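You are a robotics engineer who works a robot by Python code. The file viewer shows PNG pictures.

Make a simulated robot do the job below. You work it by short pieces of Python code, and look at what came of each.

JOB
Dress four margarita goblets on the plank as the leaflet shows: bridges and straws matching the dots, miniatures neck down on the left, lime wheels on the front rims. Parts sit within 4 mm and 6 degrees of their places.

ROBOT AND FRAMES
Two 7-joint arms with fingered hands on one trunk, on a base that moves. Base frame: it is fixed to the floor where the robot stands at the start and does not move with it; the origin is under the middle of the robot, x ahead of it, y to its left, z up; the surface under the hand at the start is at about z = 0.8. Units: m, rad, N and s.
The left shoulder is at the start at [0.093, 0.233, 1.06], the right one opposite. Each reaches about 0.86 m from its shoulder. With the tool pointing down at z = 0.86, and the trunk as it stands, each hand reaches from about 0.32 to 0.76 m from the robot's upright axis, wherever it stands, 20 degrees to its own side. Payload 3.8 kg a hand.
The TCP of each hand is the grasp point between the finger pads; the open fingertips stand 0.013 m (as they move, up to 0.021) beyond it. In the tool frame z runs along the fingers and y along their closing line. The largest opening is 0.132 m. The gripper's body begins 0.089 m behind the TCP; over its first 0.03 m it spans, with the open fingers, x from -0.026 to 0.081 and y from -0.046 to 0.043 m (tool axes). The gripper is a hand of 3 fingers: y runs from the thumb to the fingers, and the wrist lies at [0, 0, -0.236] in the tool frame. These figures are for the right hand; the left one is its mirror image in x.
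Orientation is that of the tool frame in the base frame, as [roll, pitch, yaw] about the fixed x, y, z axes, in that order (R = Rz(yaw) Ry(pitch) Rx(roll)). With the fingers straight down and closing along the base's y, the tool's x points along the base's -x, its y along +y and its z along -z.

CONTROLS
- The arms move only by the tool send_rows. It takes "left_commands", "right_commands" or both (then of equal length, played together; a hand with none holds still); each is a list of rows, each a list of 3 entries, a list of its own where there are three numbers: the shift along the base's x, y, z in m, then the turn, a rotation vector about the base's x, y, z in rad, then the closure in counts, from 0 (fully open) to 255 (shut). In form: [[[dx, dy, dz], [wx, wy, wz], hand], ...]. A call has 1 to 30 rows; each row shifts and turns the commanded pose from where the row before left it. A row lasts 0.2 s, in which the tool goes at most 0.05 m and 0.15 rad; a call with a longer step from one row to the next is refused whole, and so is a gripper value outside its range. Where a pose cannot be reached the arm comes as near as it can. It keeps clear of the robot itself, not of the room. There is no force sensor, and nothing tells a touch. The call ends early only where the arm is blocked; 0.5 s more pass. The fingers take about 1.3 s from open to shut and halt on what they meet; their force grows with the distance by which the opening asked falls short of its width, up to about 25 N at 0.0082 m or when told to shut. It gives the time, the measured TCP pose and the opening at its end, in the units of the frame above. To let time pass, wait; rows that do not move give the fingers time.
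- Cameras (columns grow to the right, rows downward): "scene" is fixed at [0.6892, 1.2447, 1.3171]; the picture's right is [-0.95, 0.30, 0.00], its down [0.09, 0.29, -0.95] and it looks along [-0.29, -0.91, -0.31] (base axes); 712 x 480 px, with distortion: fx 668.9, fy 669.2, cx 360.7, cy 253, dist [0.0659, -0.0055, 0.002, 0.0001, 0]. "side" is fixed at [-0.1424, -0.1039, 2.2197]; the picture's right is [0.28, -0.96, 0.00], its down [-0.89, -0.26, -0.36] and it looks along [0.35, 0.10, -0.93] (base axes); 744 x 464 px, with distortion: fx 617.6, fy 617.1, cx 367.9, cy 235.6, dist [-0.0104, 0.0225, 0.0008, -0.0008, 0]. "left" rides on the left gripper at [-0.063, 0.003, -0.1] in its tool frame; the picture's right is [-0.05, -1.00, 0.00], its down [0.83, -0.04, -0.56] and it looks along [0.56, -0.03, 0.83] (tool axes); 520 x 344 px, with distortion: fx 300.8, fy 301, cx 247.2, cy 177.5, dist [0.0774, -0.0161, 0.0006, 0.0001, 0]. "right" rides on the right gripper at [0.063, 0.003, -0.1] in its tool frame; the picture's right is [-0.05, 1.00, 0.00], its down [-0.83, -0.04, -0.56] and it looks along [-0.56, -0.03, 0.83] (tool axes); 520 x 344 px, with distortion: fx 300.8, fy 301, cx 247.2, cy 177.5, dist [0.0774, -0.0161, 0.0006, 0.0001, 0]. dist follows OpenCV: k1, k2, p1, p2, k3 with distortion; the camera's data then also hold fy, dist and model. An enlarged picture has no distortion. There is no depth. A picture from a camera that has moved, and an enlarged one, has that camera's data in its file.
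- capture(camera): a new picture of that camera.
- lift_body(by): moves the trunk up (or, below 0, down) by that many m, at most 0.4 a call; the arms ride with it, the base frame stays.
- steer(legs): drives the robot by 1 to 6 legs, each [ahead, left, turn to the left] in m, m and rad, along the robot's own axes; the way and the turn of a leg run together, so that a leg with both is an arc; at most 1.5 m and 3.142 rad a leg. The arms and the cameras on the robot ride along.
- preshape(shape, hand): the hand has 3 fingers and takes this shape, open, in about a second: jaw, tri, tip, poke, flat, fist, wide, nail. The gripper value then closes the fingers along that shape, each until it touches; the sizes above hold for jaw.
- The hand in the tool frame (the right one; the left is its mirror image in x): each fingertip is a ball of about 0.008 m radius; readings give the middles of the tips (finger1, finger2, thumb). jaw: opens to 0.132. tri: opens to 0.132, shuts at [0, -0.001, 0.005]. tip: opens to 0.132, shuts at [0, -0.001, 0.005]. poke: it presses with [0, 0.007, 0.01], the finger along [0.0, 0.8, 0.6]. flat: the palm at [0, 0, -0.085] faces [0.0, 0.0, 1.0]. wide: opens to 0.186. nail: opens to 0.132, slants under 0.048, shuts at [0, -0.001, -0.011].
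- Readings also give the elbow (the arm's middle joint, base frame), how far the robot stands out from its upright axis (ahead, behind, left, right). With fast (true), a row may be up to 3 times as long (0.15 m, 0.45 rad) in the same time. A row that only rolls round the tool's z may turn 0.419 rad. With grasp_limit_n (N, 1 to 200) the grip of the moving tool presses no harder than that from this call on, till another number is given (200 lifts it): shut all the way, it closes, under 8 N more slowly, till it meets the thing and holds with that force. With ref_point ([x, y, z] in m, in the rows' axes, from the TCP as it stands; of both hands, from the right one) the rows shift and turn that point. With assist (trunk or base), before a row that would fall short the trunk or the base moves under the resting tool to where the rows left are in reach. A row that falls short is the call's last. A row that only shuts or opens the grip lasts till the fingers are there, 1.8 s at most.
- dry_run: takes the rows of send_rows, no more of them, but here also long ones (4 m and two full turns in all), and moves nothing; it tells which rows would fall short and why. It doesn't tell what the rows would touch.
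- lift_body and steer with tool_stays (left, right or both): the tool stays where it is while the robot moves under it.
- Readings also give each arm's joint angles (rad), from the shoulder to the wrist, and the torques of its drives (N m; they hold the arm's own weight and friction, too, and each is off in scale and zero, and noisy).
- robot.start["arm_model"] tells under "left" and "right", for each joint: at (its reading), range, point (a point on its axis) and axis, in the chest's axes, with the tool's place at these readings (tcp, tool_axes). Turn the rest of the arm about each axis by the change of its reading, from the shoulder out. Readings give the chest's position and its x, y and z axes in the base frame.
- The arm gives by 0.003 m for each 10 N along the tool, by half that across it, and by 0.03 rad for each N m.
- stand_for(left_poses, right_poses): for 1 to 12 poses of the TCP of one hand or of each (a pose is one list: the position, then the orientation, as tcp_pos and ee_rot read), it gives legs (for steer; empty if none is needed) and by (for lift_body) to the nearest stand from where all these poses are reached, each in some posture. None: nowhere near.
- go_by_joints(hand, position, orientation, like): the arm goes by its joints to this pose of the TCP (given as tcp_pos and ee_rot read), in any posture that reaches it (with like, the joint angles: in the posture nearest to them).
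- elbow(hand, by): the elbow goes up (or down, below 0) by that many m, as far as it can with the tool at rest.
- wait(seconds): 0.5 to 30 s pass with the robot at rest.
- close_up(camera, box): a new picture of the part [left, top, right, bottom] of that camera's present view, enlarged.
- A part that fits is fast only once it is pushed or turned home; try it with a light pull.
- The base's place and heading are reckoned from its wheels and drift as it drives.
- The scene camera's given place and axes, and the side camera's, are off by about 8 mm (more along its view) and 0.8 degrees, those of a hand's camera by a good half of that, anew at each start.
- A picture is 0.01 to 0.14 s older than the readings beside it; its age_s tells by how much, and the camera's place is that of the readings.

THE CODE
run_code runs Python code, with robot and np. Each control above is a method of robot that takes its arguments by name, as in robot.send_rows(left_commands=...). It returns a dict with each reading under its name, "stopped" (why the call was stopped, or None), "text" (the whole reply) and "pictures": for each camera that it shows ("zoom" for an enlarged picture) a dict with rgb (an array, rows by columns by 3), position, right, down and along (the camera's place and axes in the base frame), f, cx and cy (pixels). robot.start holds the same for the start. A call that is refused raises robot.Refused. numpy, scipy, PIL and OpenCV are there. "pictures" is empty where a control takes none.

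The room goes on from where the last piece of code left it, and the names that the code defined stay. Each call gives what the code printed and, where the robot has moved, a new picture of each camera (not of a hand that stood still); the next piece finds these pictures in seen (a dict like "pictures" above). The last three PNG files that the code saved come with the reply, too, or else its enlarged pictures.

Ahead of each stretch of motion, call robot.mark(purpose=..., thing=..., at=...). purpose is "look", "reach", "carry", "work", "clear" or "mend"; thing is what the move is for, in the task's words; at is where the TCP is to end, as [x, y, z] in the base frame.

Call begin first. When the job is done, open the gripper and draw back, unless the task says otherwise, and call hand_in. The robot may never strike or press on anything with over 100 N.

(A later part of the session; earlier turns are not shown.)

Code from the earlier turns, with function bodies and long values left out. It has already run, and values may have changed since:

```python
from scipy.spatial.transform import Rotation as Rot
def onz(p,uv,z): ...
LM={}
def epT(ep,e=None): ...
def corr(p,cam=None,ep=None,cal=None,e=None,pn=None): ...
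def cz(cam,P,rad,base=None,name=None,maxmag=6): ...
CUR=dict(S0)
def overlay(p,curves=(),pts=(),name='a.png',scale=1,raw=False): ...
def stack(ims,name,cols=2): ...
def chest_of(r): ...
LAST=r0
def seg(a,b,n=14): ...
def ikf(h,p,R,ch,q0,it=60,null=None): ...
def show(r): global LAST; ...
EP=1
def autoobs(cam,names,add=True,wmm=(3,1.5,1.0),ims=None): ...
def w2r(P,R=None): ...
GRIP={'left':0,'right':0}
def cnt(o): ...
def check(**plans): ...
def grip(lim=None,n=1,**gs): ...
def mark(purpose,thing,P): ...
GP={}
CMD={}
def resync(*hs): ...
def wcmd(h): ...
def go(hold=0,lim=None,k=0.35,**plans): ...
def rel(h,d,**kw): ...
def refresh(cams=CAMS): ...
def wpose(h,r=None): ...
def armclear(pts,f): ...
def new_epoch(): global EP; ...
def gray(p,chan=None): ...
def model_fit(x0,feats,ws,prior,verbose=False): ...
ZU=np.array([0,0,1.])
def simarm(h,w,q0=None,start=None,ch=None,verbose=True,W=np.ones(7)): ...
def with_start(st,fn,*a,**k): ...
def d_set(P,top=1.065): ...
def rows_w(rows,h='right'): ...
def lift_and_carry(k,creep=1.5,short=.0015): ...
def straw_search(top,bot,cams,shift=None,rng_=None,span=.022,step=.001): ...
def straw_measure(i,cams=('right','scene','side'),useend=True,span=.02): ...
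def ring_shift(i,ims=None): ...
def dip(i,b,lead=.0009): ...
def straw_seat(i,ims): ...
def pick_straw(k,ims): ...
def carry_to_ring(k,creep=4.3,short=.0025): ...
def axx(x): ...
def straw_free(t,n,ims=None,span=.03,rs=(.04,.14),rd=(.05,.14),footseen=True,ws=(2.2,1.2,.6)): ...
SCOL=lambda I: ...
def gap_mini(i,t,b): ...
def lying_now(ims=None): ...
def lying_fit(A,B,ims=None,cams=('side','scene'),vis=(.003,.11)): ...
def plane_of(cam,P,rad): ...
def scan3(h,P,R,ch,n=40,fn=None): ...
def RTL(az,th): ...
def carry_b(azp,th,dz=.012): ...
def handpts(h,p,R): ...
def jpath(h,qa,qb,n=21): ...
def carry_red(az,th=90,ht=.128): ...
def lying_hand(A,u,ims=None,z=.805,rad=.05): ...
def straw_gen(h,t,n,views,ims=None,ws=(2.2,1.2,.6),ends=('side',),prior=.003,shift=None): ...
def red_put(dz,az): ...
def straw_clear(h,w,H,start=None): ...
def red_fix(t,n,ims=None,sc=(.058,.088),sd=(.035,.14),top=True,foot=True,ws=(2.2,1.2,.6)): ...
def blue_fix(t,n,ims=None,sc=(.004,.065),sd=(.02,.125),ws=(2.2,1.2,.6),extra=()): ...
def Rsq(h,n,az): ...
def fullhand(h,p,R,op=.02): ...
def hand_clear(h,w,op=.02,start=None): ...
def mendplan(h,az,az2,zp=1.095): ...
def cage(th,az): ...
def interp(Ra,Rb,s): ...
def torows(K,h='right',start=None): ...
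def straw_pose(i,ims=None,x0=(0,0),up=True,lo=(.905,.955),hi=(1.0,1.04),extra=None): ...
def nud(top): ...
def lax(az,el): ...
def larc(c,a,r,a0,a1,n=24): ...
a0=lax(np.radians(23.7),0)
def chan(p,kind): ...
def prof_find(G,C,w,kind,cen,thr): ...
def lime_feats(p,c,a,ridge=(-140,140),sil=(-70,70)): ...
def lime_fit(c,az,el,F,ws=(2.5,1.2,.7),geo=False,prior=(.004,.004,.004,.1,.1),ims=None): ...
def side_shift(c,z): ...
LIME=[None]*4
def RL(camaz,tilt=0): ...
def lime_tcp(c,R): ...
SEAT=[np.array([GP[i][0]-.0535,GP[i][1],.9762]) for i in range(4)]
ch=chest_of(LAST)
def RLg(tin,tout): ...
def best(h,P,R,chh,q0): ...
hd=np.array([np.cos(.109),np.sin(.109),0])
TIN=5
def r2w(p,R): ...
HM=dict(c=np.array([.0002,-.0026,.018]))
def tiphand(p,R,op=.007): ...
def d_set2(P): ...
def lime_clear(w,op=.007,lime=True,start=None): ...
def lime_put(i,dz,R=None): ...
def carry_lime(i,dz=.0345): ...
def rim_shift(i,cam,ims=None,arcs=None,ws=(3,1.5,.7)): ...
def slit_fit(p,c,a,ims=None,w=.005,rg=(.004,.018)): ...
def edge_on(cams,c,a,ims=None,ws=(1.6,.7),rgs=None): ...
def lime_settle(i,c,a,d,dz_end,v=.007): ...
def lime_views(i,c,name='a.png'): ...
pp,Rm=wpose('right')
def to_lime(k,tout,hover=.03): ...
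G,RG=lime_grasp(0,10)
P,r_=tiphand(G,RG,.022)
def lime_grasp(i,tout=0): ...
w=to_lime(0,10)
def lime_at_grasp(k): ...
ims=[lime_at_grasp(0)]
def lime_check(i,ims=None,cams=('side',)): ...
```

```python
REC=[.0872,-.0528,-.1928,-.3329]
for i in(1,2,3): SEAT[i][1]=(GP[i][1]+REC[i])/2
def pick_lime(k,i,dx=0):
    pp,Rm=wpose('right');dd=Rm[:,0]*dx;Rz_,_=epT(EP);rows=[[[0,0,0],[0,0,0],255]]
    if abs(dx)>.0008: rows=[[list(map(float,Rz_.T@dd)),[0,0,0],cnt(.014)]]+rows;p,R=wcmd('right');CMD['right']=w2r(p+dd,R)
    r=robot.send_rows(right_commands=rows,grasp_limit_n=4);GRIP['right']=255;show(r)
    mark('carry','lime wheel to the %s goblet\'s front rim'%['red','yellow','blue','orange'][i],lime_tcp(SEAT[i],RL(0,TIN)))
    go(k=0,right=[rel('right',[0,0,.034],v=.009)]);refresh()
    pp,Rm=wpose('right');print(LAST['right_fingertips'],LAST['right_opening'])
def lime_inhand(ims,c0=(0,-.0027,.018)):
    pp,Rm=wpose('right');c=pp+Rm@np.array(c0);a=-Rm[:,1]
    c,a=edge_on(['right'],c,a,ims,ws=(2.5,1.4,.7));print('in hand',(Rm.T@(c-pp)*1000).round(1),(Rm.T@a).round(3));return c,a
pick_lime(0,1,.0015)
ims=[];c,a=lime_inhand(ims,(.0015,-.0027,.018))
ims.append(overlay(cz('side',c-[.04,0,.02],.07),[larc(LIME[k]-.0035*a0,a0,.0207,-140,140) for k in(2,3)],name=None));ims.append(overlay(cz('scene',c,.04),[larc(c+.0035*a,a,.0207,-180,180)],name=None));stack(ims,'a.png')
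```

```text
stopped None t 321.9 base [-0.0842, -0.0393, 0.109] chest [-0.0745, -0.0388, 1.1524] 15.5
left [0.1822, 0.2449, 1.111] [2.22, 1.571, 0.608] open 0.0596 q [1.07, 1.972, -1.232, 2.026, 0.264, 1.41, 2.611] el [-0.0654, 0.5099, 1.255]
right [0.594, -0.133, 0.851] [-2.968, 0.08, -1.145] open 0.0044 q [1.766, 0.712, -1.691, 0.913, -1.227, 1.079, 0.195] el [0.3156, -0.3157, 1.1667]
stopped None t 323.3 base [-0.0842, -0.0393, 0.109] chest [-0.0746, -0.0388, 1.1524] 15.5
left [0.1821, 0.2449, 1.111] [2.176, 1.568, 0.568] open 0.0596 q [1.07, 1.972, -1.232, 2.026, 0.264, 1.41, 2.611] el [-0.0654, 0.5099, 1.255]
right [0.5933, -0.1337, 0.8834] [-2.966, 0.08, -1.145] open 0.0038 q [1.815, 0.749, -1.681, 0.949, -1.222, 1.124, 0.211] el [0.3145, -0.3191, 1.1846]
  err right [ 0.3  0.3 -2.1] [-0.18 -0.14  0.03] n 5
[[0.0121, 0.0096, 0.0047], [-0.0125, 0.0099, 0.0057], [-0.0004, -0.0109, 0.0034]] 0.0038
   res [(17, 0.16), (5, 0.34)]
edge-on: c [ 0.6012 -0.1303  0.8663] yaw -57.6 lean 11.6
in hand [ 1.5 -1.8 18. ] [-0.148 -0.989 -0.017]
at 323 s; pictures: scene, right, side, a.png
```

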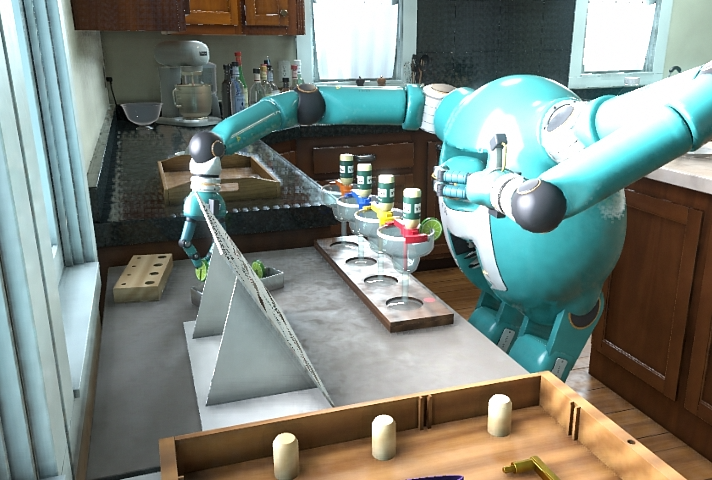

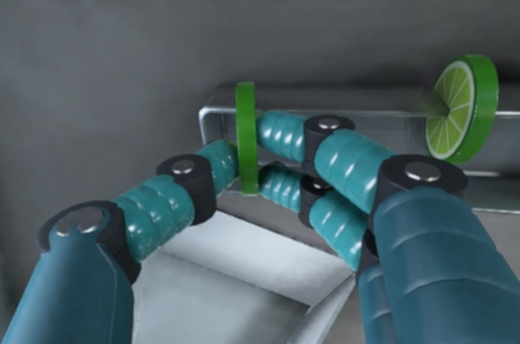

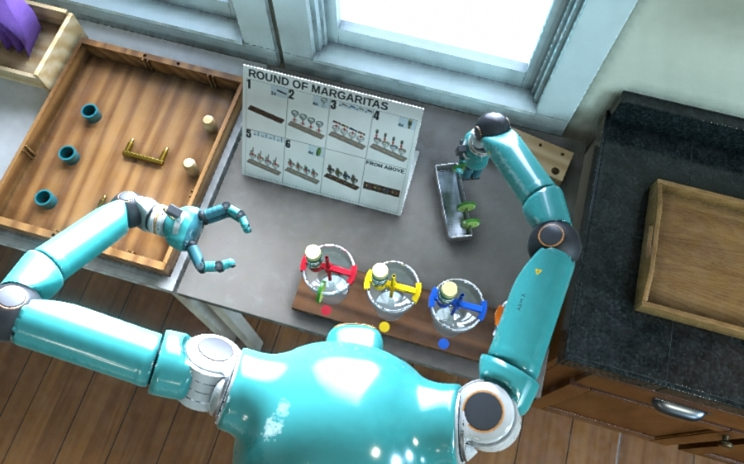

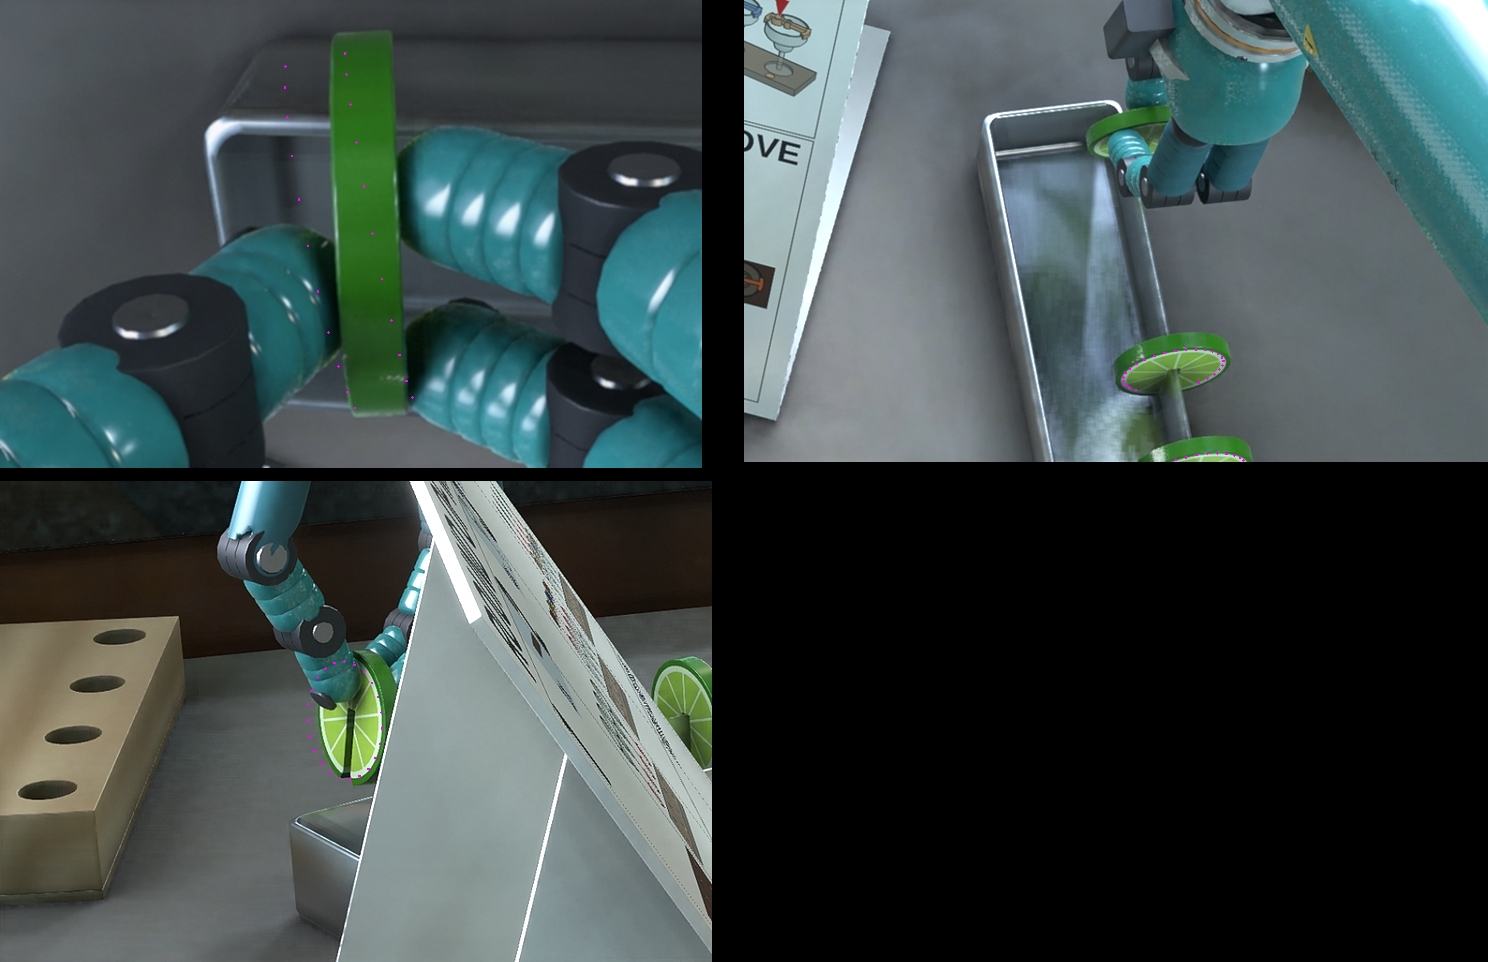

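```python
def lime_inhand(ims,x0=0.001):
    tp=np.array(LAST['right_fingertips']);y=(tp[:2,1].mean()+tp[2,1])/2
    pp,Rm=wpose('right');c=pp+Rm@np.array([x0,y,.018]);a=-Rm[:,1]
    c,a=edge_on(['right'],c,a,ims,ws=(2.5,1.4,.7))
    # the two ends of the rind give the place along the tool's x
    p=cz('right',c,.032,maxmag=8);q,g=corr(p),gray(p);v=q['position']-c;v-=(v@a)*a;D=np.linalg.norm(v);v/=D;e=np.cross(a,v)
    def ends(x,sg):
        cc=c+e*x[0]+v*x[1];b=np.arccos(.023/D);P=cc+.023*(np.cos(b)*v+sg*np.sin(b)*e);return seg(P-.0025*a,P+.0025*a,8)
    x=model_fit(np.zeros(2),[(q,g,lambda x,q,sg=sg:ends(x,sg),1) for sg in(1,-1)],(3,1.5,.7),np.array([.005,.0007]),True);c=c+e*x[0]+v*x[1]
    HM['c']=Rm.T@(c-pp);HM['a']=Rm.T@a;print('in hand',(HM['c']*1000).round(1),HM['a'].round(3));return c,a
ims=[];c,a=lime_inhand(ims)
def lime_put(i,dz,R=None):
    R=RL(0,TIN);a=R@HM['a'];a*=np.sign(a[1]);R=Rot.from_rotvec(np.cross(a,[0,1,0])).as_matrix()@R;return SEAT[i]+[0,0,dz]-R@HM['c'],R
w=carry_lime(1);Ts,R=lime_put(1,-.002)
simarm('right',w+[dict(p=Ts)]);o=lime_clear(w+[dict(p=Ts)]);print(o.round(3)[-10:])
check(right=w+[dict(p=Ts)]);stack(ims,'a.png')
```

```text
res [(22, 0.07), (22, 0.06)]
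edge-on: c [ 0.5991 -0.1306  0.866 ] yaw -65.5 lean 9.1
   res [(8, 0.02), (8, 0.04)]
in hand [ 3.8  0.2 15.2] [-0.012 -1.     0.017]
 rows 22 maxerr 0.0000 max q4 2.37 min margins [0.58 1.17 0.88 0.15 1.64 0.47 2.6 ] clear set 0.067 leaf 0.133
  elbow z [1.19 1.23 1.26 1.29 1.31 1.33 1.35 1.36 1.35 1.34 1.32] end q [ 2.22  0.88 -1.54  2.37 -1.17  1.18  0.41] el [ 0.278 -0.328  1.316]
 hand-set 0.012 lime-set 0.022 leaf 0.073 body 0.029 rows 22
[[0.05  0.026 0.312 0.114 0.245 1.125]
 [0.049 0.024 0.344 0.078 0.208 1.124]
 [0.05  0.028 0.363 0.049 0.181 1.116]
 [0.045 0.027 0.364 0.036 0.169 1.099]
 [0.037 0.024 0.354 0.037 0.169 1.078]
 [0.029 0.023 0.343 0.042 0.17  1.057]
 [0.027 0.022 0.332 0.048 0.17  1.036]
 [0.025 0.022 0.32  0.046 0.171 1.013]
 [0.018 0.022 0.311 0.033 0.171 0.996]
 [0.012 0.022 0.308 0.029 0.171 0.99 ]]
22 rows: every row is in reach
at 323 s; pictures: scene, side, a.png
```

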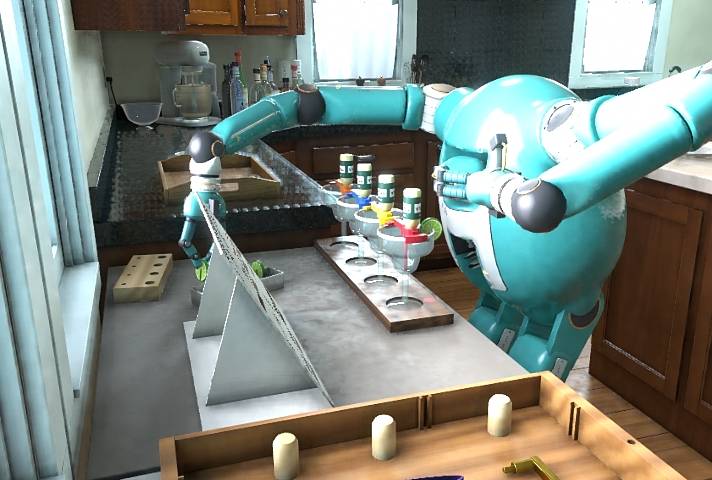

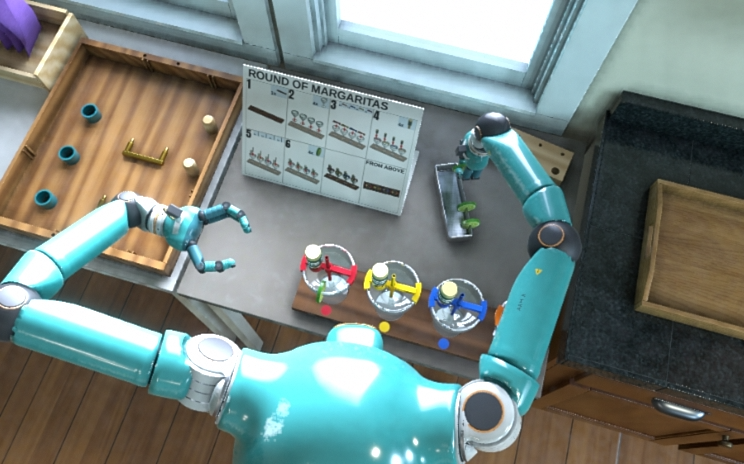

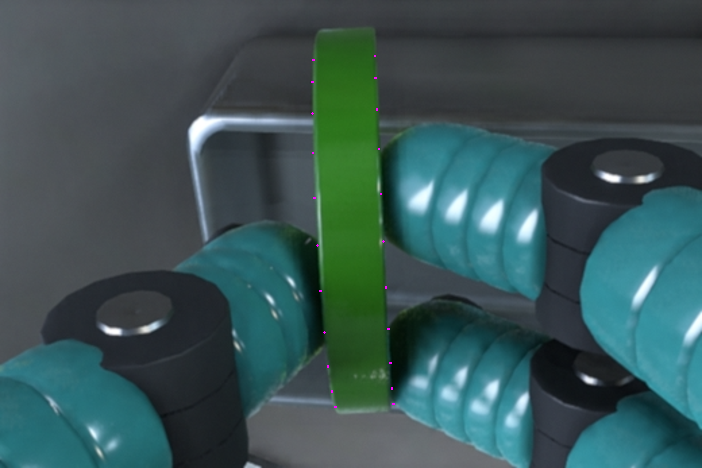

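```python
HM['c']=np.array([.0013,.0002,.0182])
w=carry_lime(1,.0335)
go(right=w);refresh()
def lime_hover(i,ims,cams=('left',)):
    pp,Rm=wpose('right');c=pp+Rm@HM['c'];a=Rm@HM['a'];a*=np.sign(a[1])
    c,a=edge_on(['right'],c,a,None)
    out={}
    for cam in cams:
        p=cz(cam,c,.045,maxmag=8);F=lime_feats(p,c,a,[(-170,-55),(55,170)],None)
        c2,_,_,_=lime_fit(c,np.arctan2(a[1],a[0]),np.arcsin(a[2]),F,ws=(4,2.5,1.2,.7),prior=(.004,.00001,.004,.0001,.0001));print(cam,'lime-seat',((c2-SEAT[i])*1000).round(2))
        d=slit_fit(p,c2,a,ims,w=.0055);out[cam]=(c2,d)
    print('by the hand',((c-SEAT[i])*1000).round(2));return c,a,out
ims=[];c,a,out=lime_hover(1,ims)
sl=rim_shift(1,'left',ims,arcs=[(.0555,172,196,0),(.0515,135,176,0)]);sr=rim_shift(1,'right',ims)
ims.append(cz('scene',SEAT[1]+[0,0,.02],.04,maxmag=10));stack(ims,'a.png')
```

```text
stopped None t 327.5 base [-0.0842, -0.0393, 0.109] chest [-0.0766, -0.0396, 1.1544] 15.3
left [0.1821, 0.2448, 1.1111] [2.199, 1.568, 0.588] open 0.0596 q [1.068, 1.967, -1.236, 2.025, 0.26, 1.408, 2.611] el [-0.0672, 0.5116, 1.2563]
right [0.1708, -0.0547, 1.0258] [-3.128, 0.091, -0.018] open 0.0029 q [2.26, 0.923, -1.477, 2.328, -1.059, 1.248, 0.346] el [0.2646, -0.3383, 1.3302]
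  err right [ 0.4 -1.3 -2.1] [-0.12  0.21 -0.16] n 20
   res [(22, 0.1), (22, 0.12)]
edge-on: c [ 0.1742 -0.0541  1.0089] yaw -1.9 lean -1.0
   res [(19, 0.08), (19, 0.26)]
c [ 0.1734 -0.0541  1.0088] az 88.1 el -1.0 
left lime-seat [ 0.11 -1.29 32.64]
   res [(14, 0.0), (14, 0.02)]
slit dir [-0.014 -0.017 -1.   ] -0.8 deg width 4.8 off -0.3
by the hand [ 0.87 -1.29 32.65]
   res [(16, 0.03), (16, 0.03)]
left rim seen off by [ 1.3  -1.47]
   res [(16, 0.05), (16, 0.06)]
right rim seen off by [2.9  0.06]
at 328 s; pictures: scene, right, side, a.png
```

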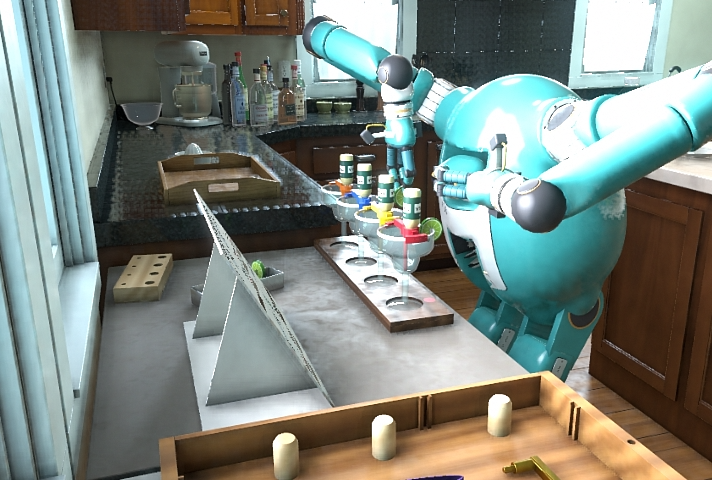

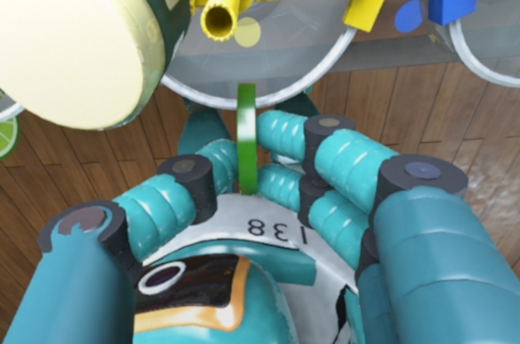

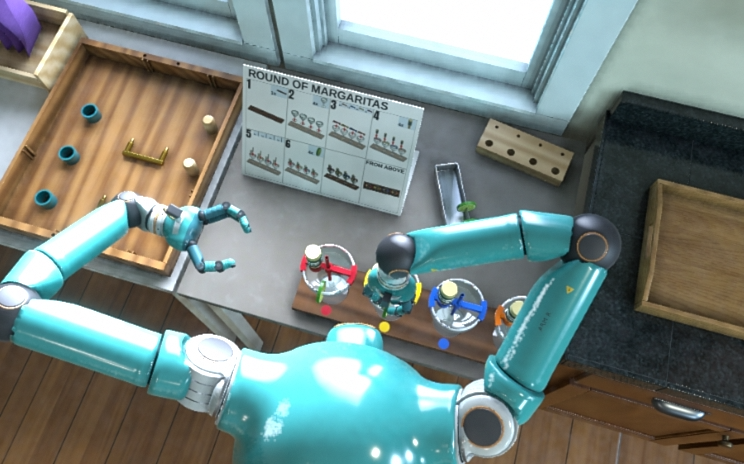

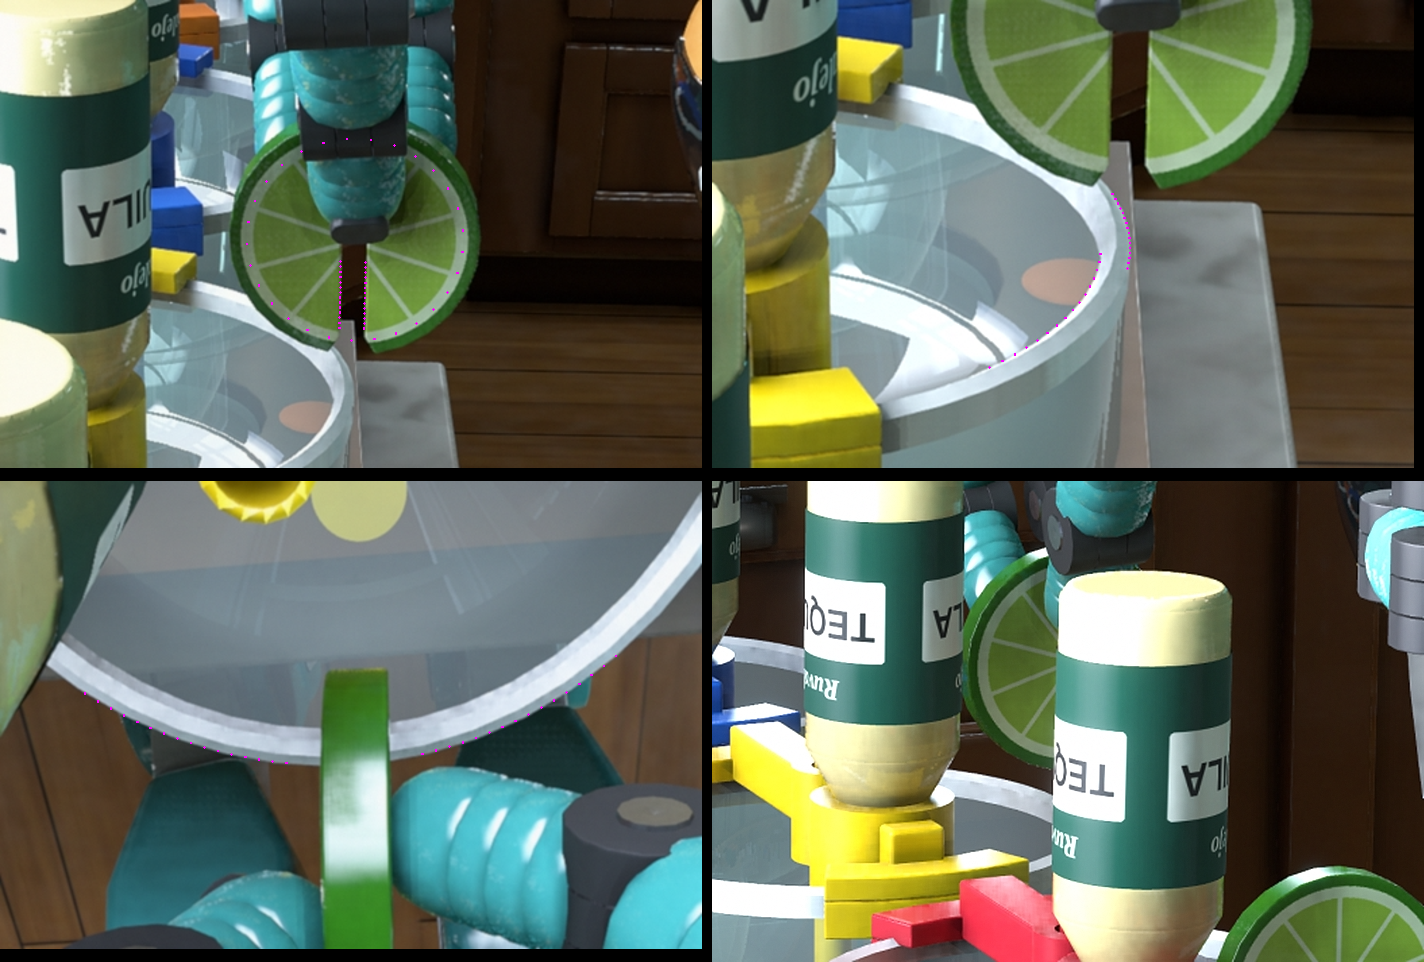

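```python
d=out['left'][1];c=np.array([SEAT[1][0]-.0006,c[1],1.0093]);pp,Rm=wpose('right')
w=lime_settle(1,c,a,d,-.0003)
simarm('right',w)
if check(right=w):
    go(right=w,k=0);refresh();lime_views(1,SEAT[1]);pp,Rm=wpose('right');print((pp+Rm@HM['c']-SEAT[1])*1000)
```

```text
turn [ 1.  -0.8  1.9] shift [  0.6   1.3 -33.1]
 rows 6 maxerr 0.0000 max q4 2.37 min margins [0.71 1.29 1.04 0.15 1.68 0.77 2.63] clear set 0.130 leaf 0.408
  elbow z [1.33 1.33 1.32] end q [ 2.21  0.89 -1.53  2.37 -1.19  1.19  0.37] el [ 0.276 -0.333  1.317]
6 rows: every row is in reach
stopped None t 329.0 base [-0.0842, -0.0393, 0.109] chest [-0.0766, -0.0395, 1.1544] 15.3
left [0.1822, 0.2449, 1.111] [2.199, 1.568, 0.588] open 0.0596 q [1.068, 1.967, -1.236, 2.023, 0.26, 1.408, 2.611] el [-0.0672, 0.5116, 1.2563]
right [0.1711, -0.0535, 0.9948] [-3.105, 0.073, 0.02] open 0.0029 q [2.203, 0.894, -1.522, 2.372, -1.194, 1.187, 0.372] el [0.2756, -0.33, 1.3149]
  err right [ 0.2 -0.7  1. ] [ 0.28 -0.09  0.09] n 6
[ 1.2046  0.9344 -0.3095]
at 329 s; pictures: scene, right, side, a.png
```

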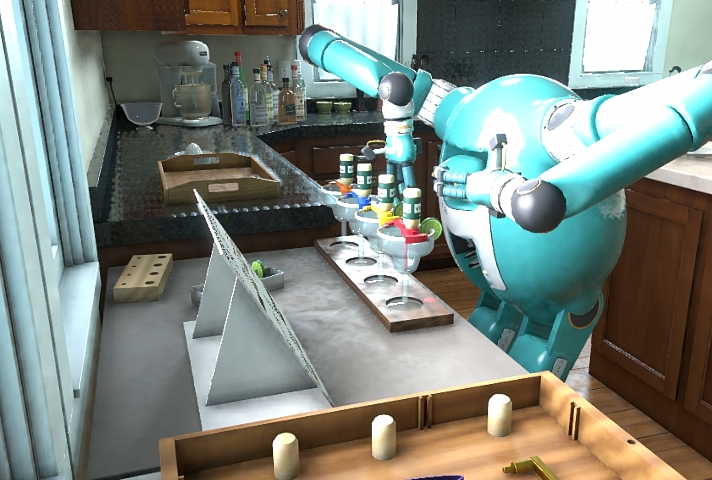

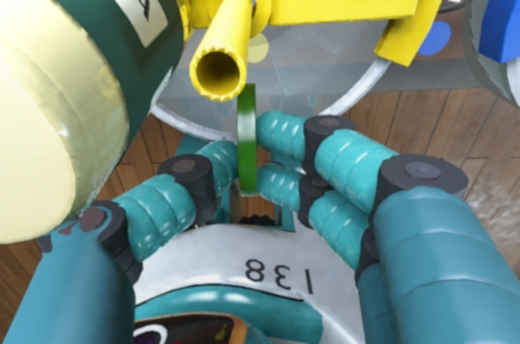

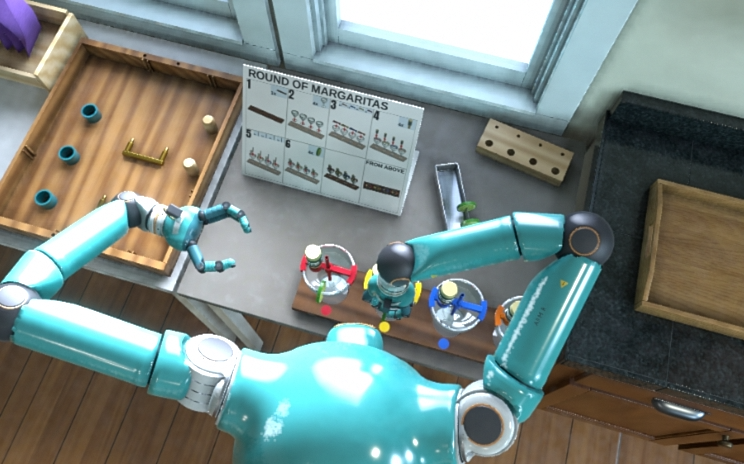

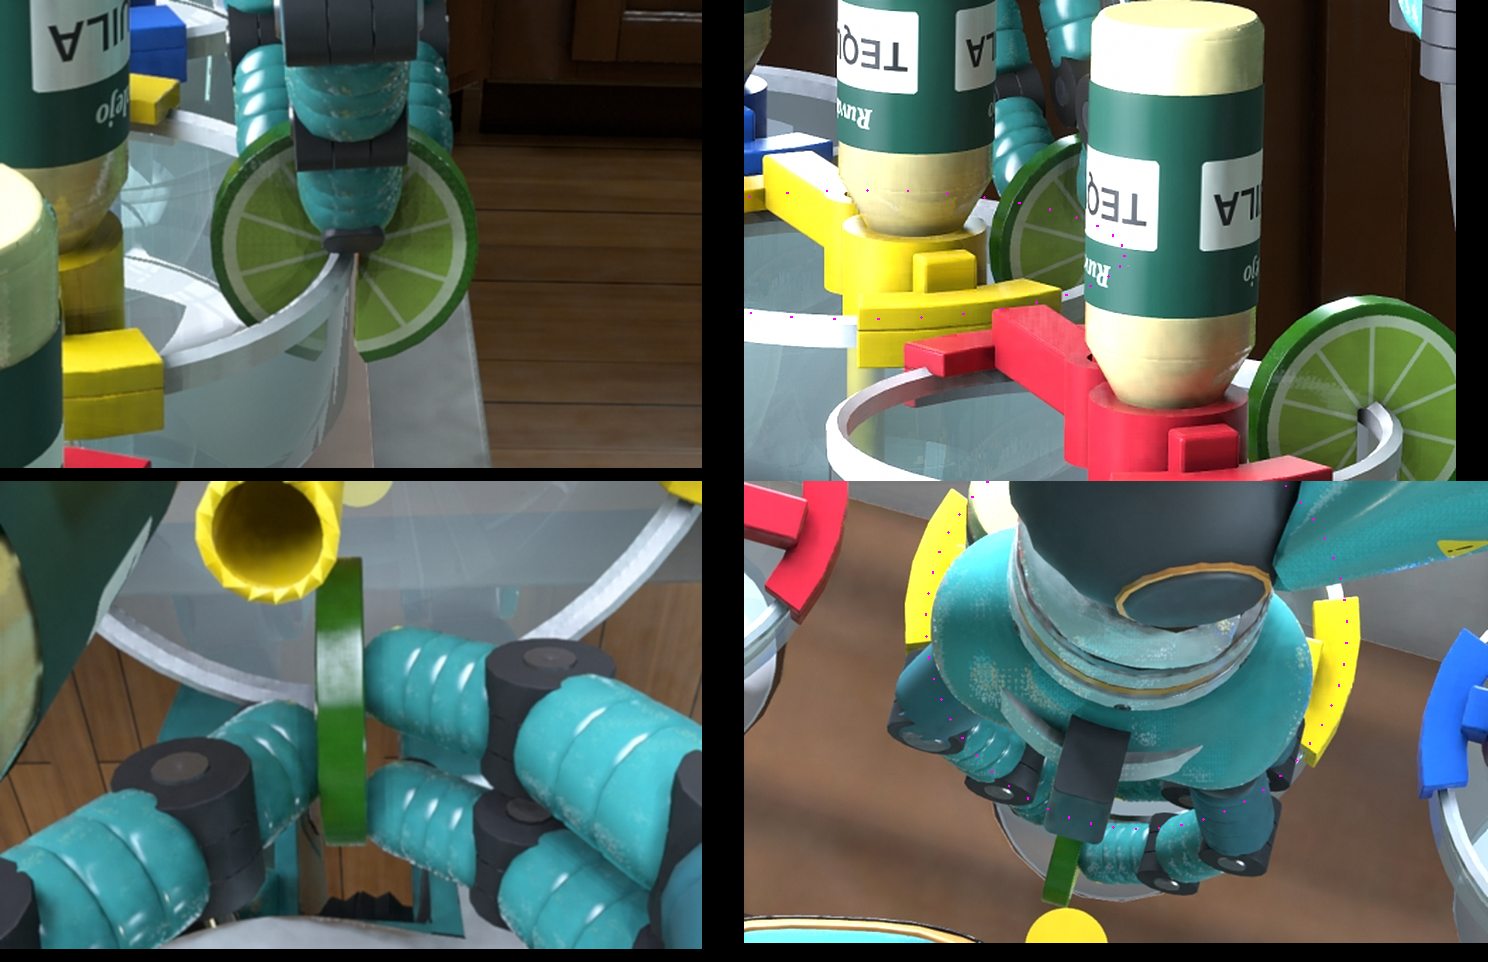

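```python
mark('clear','lime wheel',[.171,-.053,1.10])
grip(right=cnt(.019))
w=to_lime(3,0);G3=w[-1]['p'];w=w[:-1];w[-1]=dict(w[-1],p=G3+[0,0,.05],b=0);w[-2]=dict(w[-2],p=[.37,-.13,1.06])
simarm('right',w);o=lime_clear(w,.019,False)
if check(right=w):
    mark('reach','lime wheel',G3)
    go(right=w);refresh()
    ims=[];lime_check(1,ims);stack(ims,'a.png')
print(LM.keys())
```

```text
stopped None t 330.2 base [-0.0842, -0.0393, 0.109] chest [-0.0766, -0.0396, 1.1545] 15.3
left [0.1821, 0.2449, 1.111] [2.174, 1.569, 0.565] open 0.0596 q [1.068, 1.967, -1.236, 2.023, 0.26, 1.408, 2.611] el [-0.0672, 0.5116, 1.2563]
right [0.1712, -0.0536, 0.9953] [-3.105, 0.073, 0.02] open 0.0166 q [2.203, 0.895, -1.522, 2.372, -1.192, 1.189, 0.372] el [0.2756, -0.33, 1.3149]
right [[0.0128, 0.017, 0.006], [-0.0124, 0.0178, 0.0056], [0.0002, -0.0187, 0.005]]
 rows 19 maxerr 0.0000 max q4 2.36 min margins [0.64 1.3  0.82 0.15 1.63 0.52 2.54] clear set 0.105 leaf 0.204
  elbow z [1.32 1.34 1.35 1.33 1.32 1.31 1.3  1.27 1.24 1.23] end q [ 1.89  1.07 -1.75  1.53 -1.23  1.18  0.46] el [ 0.278 -0.41   1.231]
 hand-set 0.016 lime-set 1.000 leaf 0.132 body 0.032 rows 19
19 rows: every row is in reach
stopped None t 334.4 base [-0.0842, -0.0393, 0.109] chest [-0.0762, -0.0395, 1.1539] 15.4
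left [0.1822, 0.2449, 1.1111] [2.194, 1.568, 0.582] open 0.0596 q [1.068, 1.969, -1.234, 2.025, 0.262, 1.408, 2.611] el [-0.0672, 0.5116, 1.2563]
right [0.4695, -0.1867, 0.9015] [-3.139, 0.088, -1.16] open 0.0167 q [1.895, 1.07, -1.756, 1.538, -1.23, 1.182, 0.459] el [0.277, -0.4103, 1.2323]
  err right [1.2 0.6 0. ] [ 0.1  -0.12  0.05] n 19
   res [(22, 0.07), (22, 0.07)]
edge-on: c [ 0.1733 -0.0521  0.9732] yaw 0.6 lean 0.1
   res [(44, 0.15)]
c [ 0.1737 -0.0521  0.9737] az 90.6 el 0.1 
lime-seat [ 0.   0.8 -3. ] [ 0.4  0.8 -2.5]
dict_keys(['bB', 'bS', 'dotR', 'lfBR', 'lfBase', 'lfTL', 'lfTR', 'oS', 'pFL', 'pFLb', 'pFR', 'pNL', 'stB', 'stO', 'stY', 'yB', 'yS', 'dotY', 'rec0', 'rec1', 'rec2', 'rec3', 'G1', 'G3', 'oB', 'dotB', 'dotO', 'bB2', 'bS2', 'rB', 'rS', 'oB2', 'oS2', 'm3', 'm2', 'm1'])
at 334 s; pictures: scene, right, side, a.png
```

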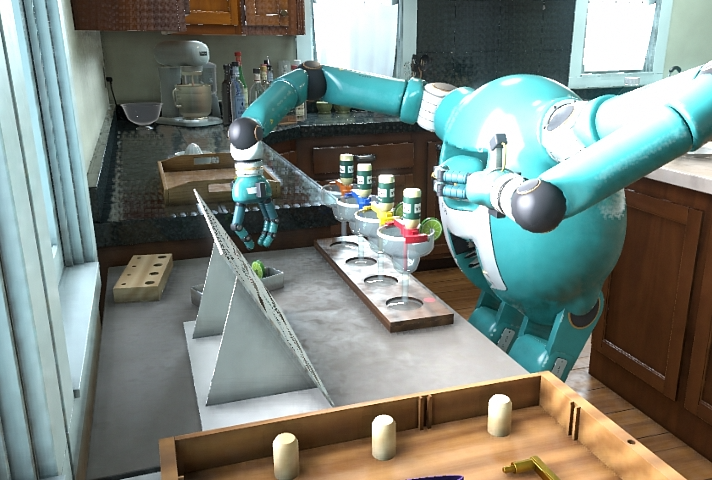

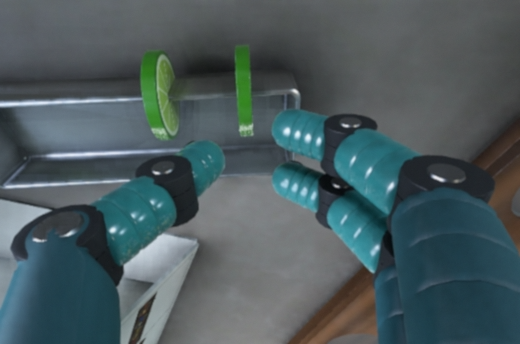

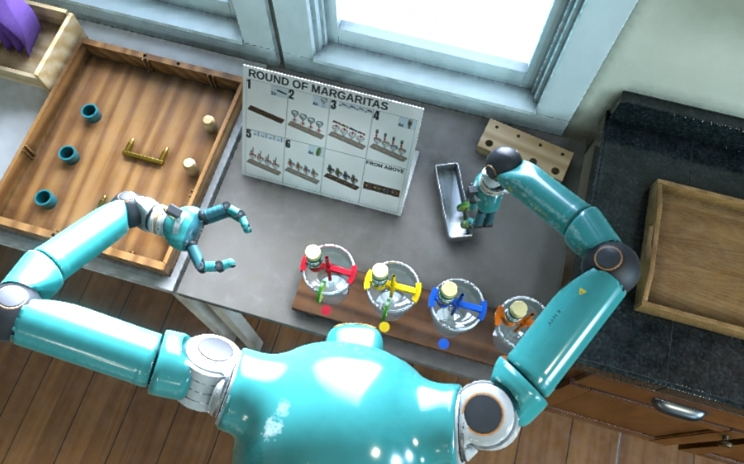

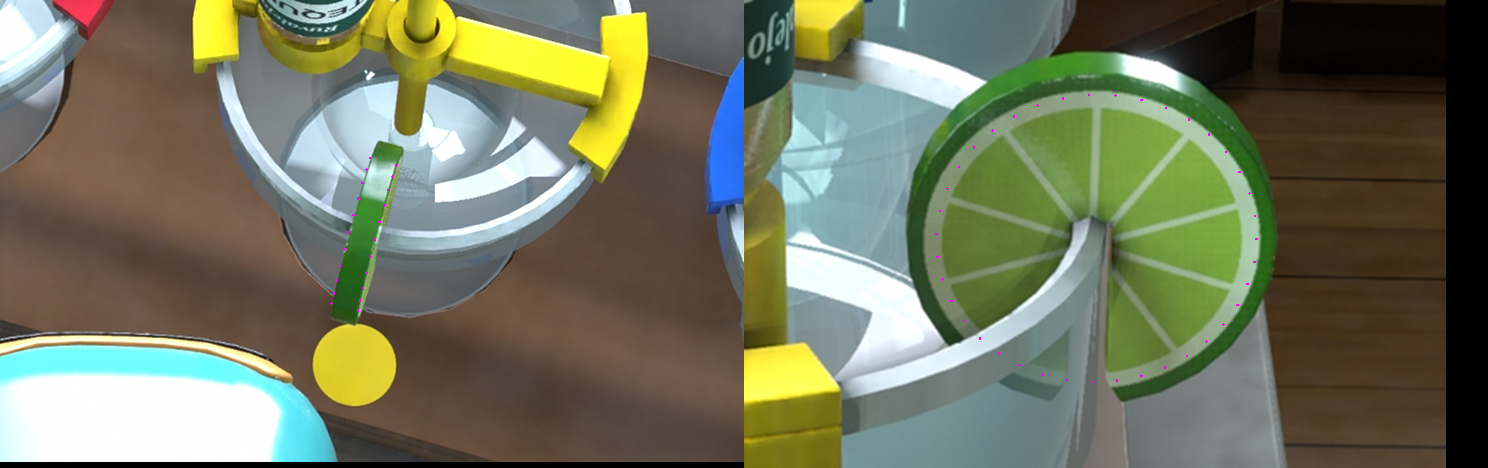

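```python
q=corr(CUR['scene'])
for uv in((592,378),(650,420),(700,455)): print('island foot',onz(q,uv,0.0))
print([k for k in LAST if 'stand' in k or 'ahead' in k or 'behind' in k],[l for l in LAST['text'].split('\n') if 'behind' in l])
chh=(ch[0]-hd*.085,ch[1]);ch=chest_of(LAST);chh=(ch[0]-hd*.085,ch[1])
qq=np.array(LAST['right_joint angles']);pp,Rm=wpose('right')
for s in np.linspace(0,1,9):
    qq,e,pts=ikf('right',*w2r(pp,Rm),(ch[0]-hd*.085*s,ch[1]),qq,30)
print(qq.round(2),pts[3].round(3),armclear(pts,d_set))
def seq(q0,st,w): return simarm('right',w,q0,st,chh)
q1,st=seq(qq,(pp,Rm),[dict(p=G3)]);q1,st=seq(q1,st,[dict(p=G3+[0,0,.034])])
q1,st=seq(q1,st,with_start(st,carry_lime,2,-.001))
q1,st=seq(q1,st,with_start(st,to_lime,2,8));q1,st=seq(q1,st,[dict(p=st[0]+[0,0,.034])])
q1,st=seq(q1,st,with_start(st,carry_lime,3,-.001))
```

```text
island foot [-0.959  -0.8185  0.    ]
island foot [-0.9605 -0.4895  0.    ]
island foot [-0.9666 -0.267   0.    ]
['stands out'] []
[ 1.85  0.82 -1.71  1.   -1.15  1.31  0.18] [ 0.224 -0.351  1.2  ] 0.08700135960779819
 rows 4 maxerr 0.0000 max q4 1.00 min margins [1.14 1.19 0.84 0.93 1.7  0.72 2.82] clear set 0.061 leaf 0.190
  elbow z [1.2  1.18] end q [ 1.77  0.79 -1.72  0.97 -1.16  1.23  0.17] el [ 0.226 -0.346  1.173]
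 rows 3 maxerr 0.0000 max q4 1.00 min margins [1.15 1.2  0.85 0.95 1.7  0.73 2.82] clear set 0.067 leaf 0.193
  elbow z [1.18 1.19] end q [ 1.82  0.82 -1.71  1.   -1.15  1.28  0.18] el [ 0.224 -0.351  1.192]
 rows 21 maxerr 0.0000 max q4 2.34 min margins [0.7  1.16 0.85 0.18 1.67 0.33 2.65] clear set 0.087 leaf 0.204
  elbow z [1.2  1.23 1.26 1.28 1.3  1.32 1.32 1.32 1.31 1.29 1.28] end q [ 2.06  1.37 -1.57  2.34 -1.2   1.35 -0.11] el [ 0.13  -0.485  1.284]
 rows 22 maxerr 0.0000 max q4 2.33 min margins [0.74 1.13 0.88 0.18 1.67 0.38 2.63] clear set 0.049 leaf 0.180
  elbow z [1.29 1.3  1.32 1.31 1.3  1.29 1.27 1.24 1.2  1.18 1.17] end q [ 1.75  0.73 -1.68  0.87 -1.2   1.12  0.12] el [ 0.229 -0.332  1.163]
 rows 3 maxerr 0.0000 max q4 0.90 min margins [1.17 1.15 0.88 0.84 1.67 0.83 2.86] clear set 0.055 leaf 0.183
  elbow z [1.17 1.18] end q [ 1.8   0.77 -1.68  0.9  -1.19  1.17  0.14] el [ 0.228 -0.337  1.182]
 rows 21 maxerr 0.0000 max q4 2.35 min margins [0.74 0.71 0.88 0.16 1.64 0.21 2.35] clear set 0.076 leaf 0.194
  elbow z [1.19 1.23 1.26 1.28 1.29 1.3  1.29 1.28 1.27 1.27 1.27] end q [ 2.01  1.84 -1.64  2.35 -1.22  1.45 -0.56] el [ 0.007 -0.57   1.266]
at 334 s; pictures: none, as the robot has not moved
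```

```python
print(LAST['stands out'])
r=robot.steer(legs=[[-.085,0,0]],tool_stays='right');show(r)
new_epoch();resync();ch=chest_of(LAST)
ims=[]
autoobs('left',['dotR','dotY','dotB','dotO'],add=False,ims=ims)
for k in(3,2):
    ims.append(overlay(cz('right',LIME[k],.035),[larc(LIME[k]+s*.0035*a0,a0,.023,-100,100) for s in(1,-1)],name=None))
stack(ims,'a.png')
```

```text
[0.597, 0.28, 0.616, 0.486]
stopped None t 336.8 base [-0.1729, -0.0515, 0.113] chest [-0.1604, -0.0478, 1.155] 15.4
left [0.0988, 0.2351, 1.1091] [2.524, 1.57, 0.912] open 0.0596 q [1.068, 1.969, -1.234, 2.025, 0.262, 1.408, 2.611] el [-0.1549, 0.5017, 1.256]
right [0.4697, -0.1864, 0.9015] [-3.139, 0.088, -1.158] open 0.0167 q [1.84, 0.827, -1.695, 1.005, -1.157, 1.311, 0.187] el [0.2192, -0.3505, 1.1978]
left dotR d [0.3 0.7] r 0.012 e 0.01 60 ok
left dotY d [0.4 0.6] r 0.012 e 0.01 60 ok
left dotB d [0.6 0.5] r 0.0121 e 0.02 60 ok
left dotO d [-0.6  0.3] r 0.011 e 0.28 43 REJ
at 337 s; pictures: scene, left, side, a.png
```

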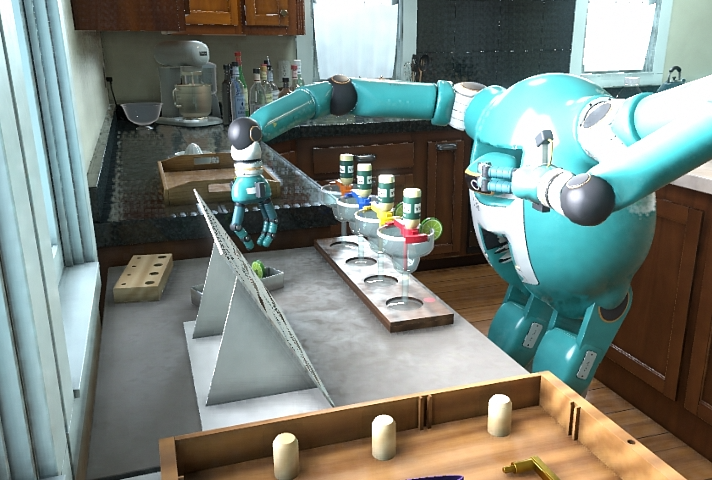

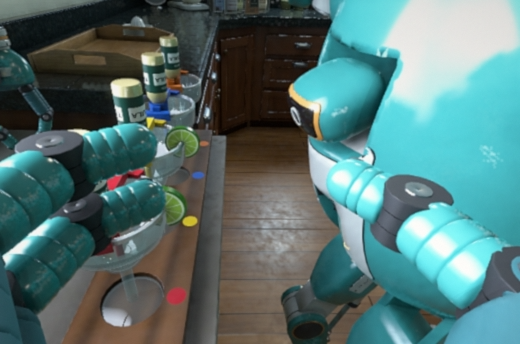

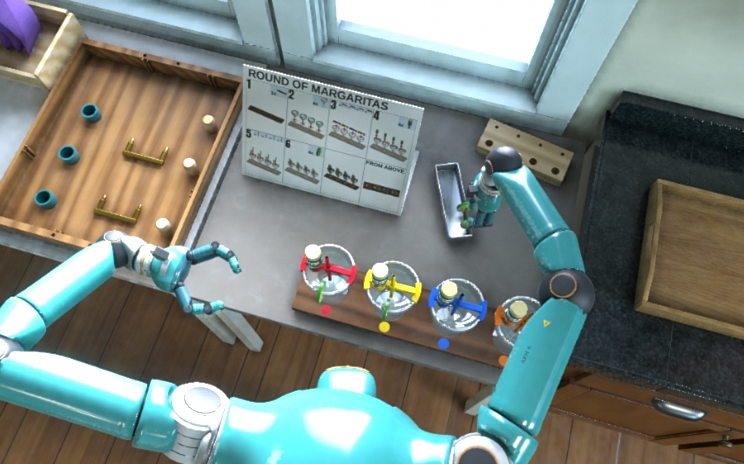

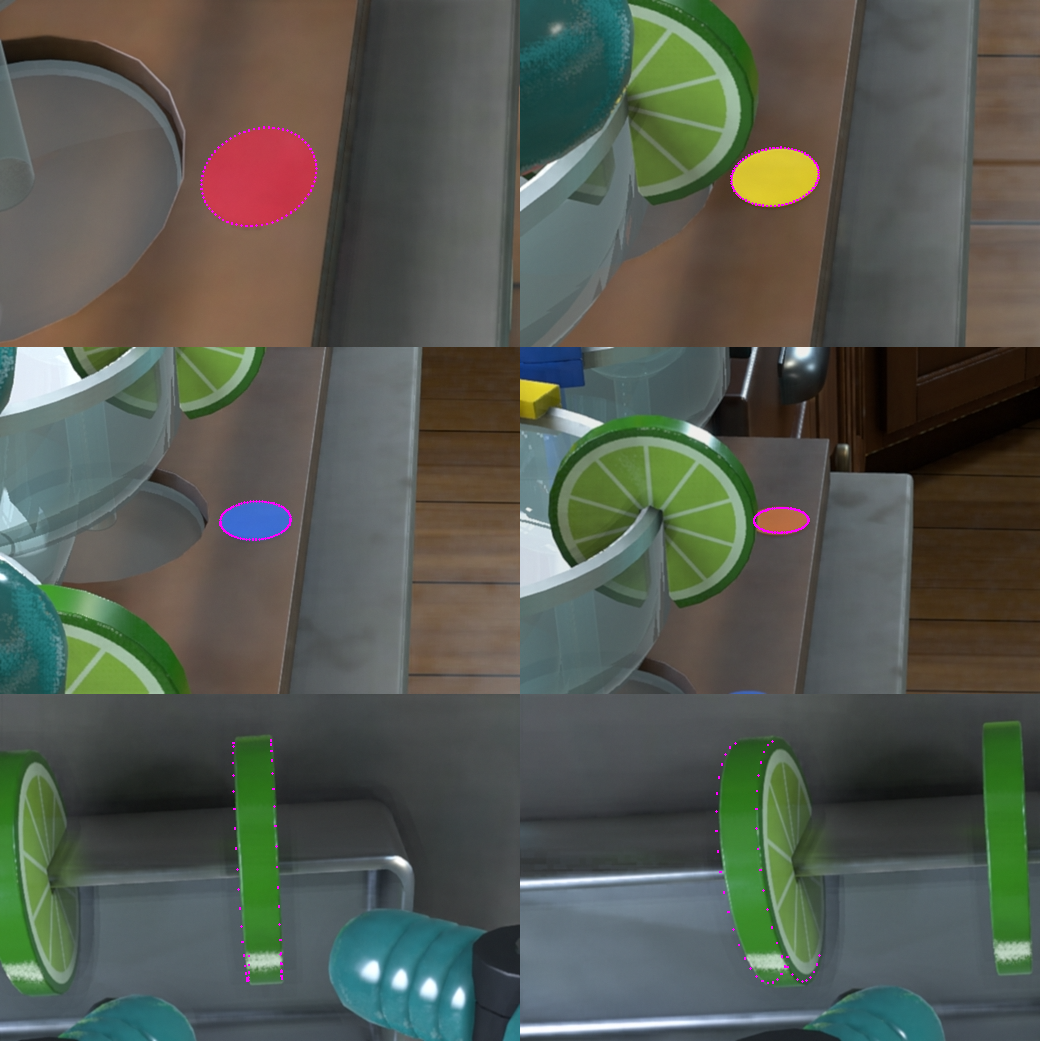

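```python
G,RG=lime_grasp(3,0);G=G-.0012*RG[:,1]
mark('reach','lime wheel',G)
go(right=[dict(p=G,R=RG,v=.015)]);refresh()
ims=[lime_at_grasp(3)];stack(ims,'a.png')
pp,Rm=wpose('right');e=Rm.T@(LIME[3]-pp)
if abs(e[0])<.0035 and abs(e[1]+.001)<.0025 and abs(e[2]-.018)<.002:
    pick_lime(3,2,0);c,a=lime_inhand(ims);ims.append(overlay(cz('side',LIME[3],.06),[larc(LIME[2]-.0035*a0,a0,.0207,-140,140)],name=None));ims.append(overlay(cz('scene',c,.04),[larc(c+.0035*a,a,.0207,-180,180)],name=None));stack(ims,'a.png')
```

```text
stopped None t 338.2 base [-0.1731, -0.0515, 0.113] chest [-0.1613, -0.0482, 1.1532] 15.4
left [0.0974, 0.2357, 1.1106] [2.179, 1.57, 0.567] open 0.0596 q [1.068, 1.969, -1.234, 2.025, 0.262, 1.408, 2.611] el [-0.1549, 0.5017, 1.256]
right [0.4677, -0.1863, 0.8517] [-3.139, 0.088, -1.16] open 0.0167 q [1.759, 0.785, -1.702, 0.969, -1.182, 1.237, 0.171] el [0.2259, -0.3471, 1.1706]
  err right [-1.7  0.6  0.2] [ 0.1  -0.12  0.05] n 5
centre in hand [ 2.3 -1.5 18.5] [ 0.    -1.     0.002] [[0.0117, 0.0181, 0.0059], [-0.0124, 0.0178, 0.0056], [0.0002, -0.0187, 0.005]]
stopped None t 339.4 base [-0.1731, -0.0515, 0.113] chest [-0.1613, -0.0482, 1.1532] 15.4
left [0.0974, 0.2357, 1.1106] [2.102, 1.567, 0.492] open 0.0596 q [1.068, 1.969, -1.234, 2.025, 0.262, 1.408, 2.611] el [-0.1549, 0.5017, 1.256]
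right [0.4677, -0.1862, 0.8518] [-3.139, 0.088, -1.16] open 0.0021 q [1.761, 0.787, -1.702, 0.97, -1.182, 1.237, 0.173] el [0.2259, -0.3471, 1.1706]
stopped None t 340.8 base [-0.1731, -0.0515, 0.113] chest [-0.1612, -0.0482, 1.1532] 15.4
left [0.0975, 0.2357, 1.1105] [2.168, 1.57, 0.555] open 0.0596 q [1.068, 1.969, -1.234, 2.025, 0.262, 1.408, 2.611] el [-0.1549, 0.5017, 1.256]
right [0.4677, -0.1866, 0.8859] [-3.139, 0.088, -1.16] open 0.0024 q [1.81, 0.82, -1.689, 1.004, -1.173, 1.288, 0.187] el [0.2257, -0.3511, 1.1887]
  err right [-1.1  0.1  0.3] [ 0.06 -0.08  0.03] n 5
[[0.0118, 0.0107, 0.005], [-0.0126, 0.011, 0.0062], [-0.0002, -0.0113, 0.0038]] 0.0024
   res [(22, 0.06), (22, 0.06)]
edge-on: c [ 0.4724 -0.1844  0.8681] yaw -66.6 lean 2.9
   res [(8, 0.0), (8, 0.25)]
in hand [ 3.3 -1.  19.9] [ 0.    -0.999 -0.047]
at 341 s; pictures: scene, right, left, side, a.png
```

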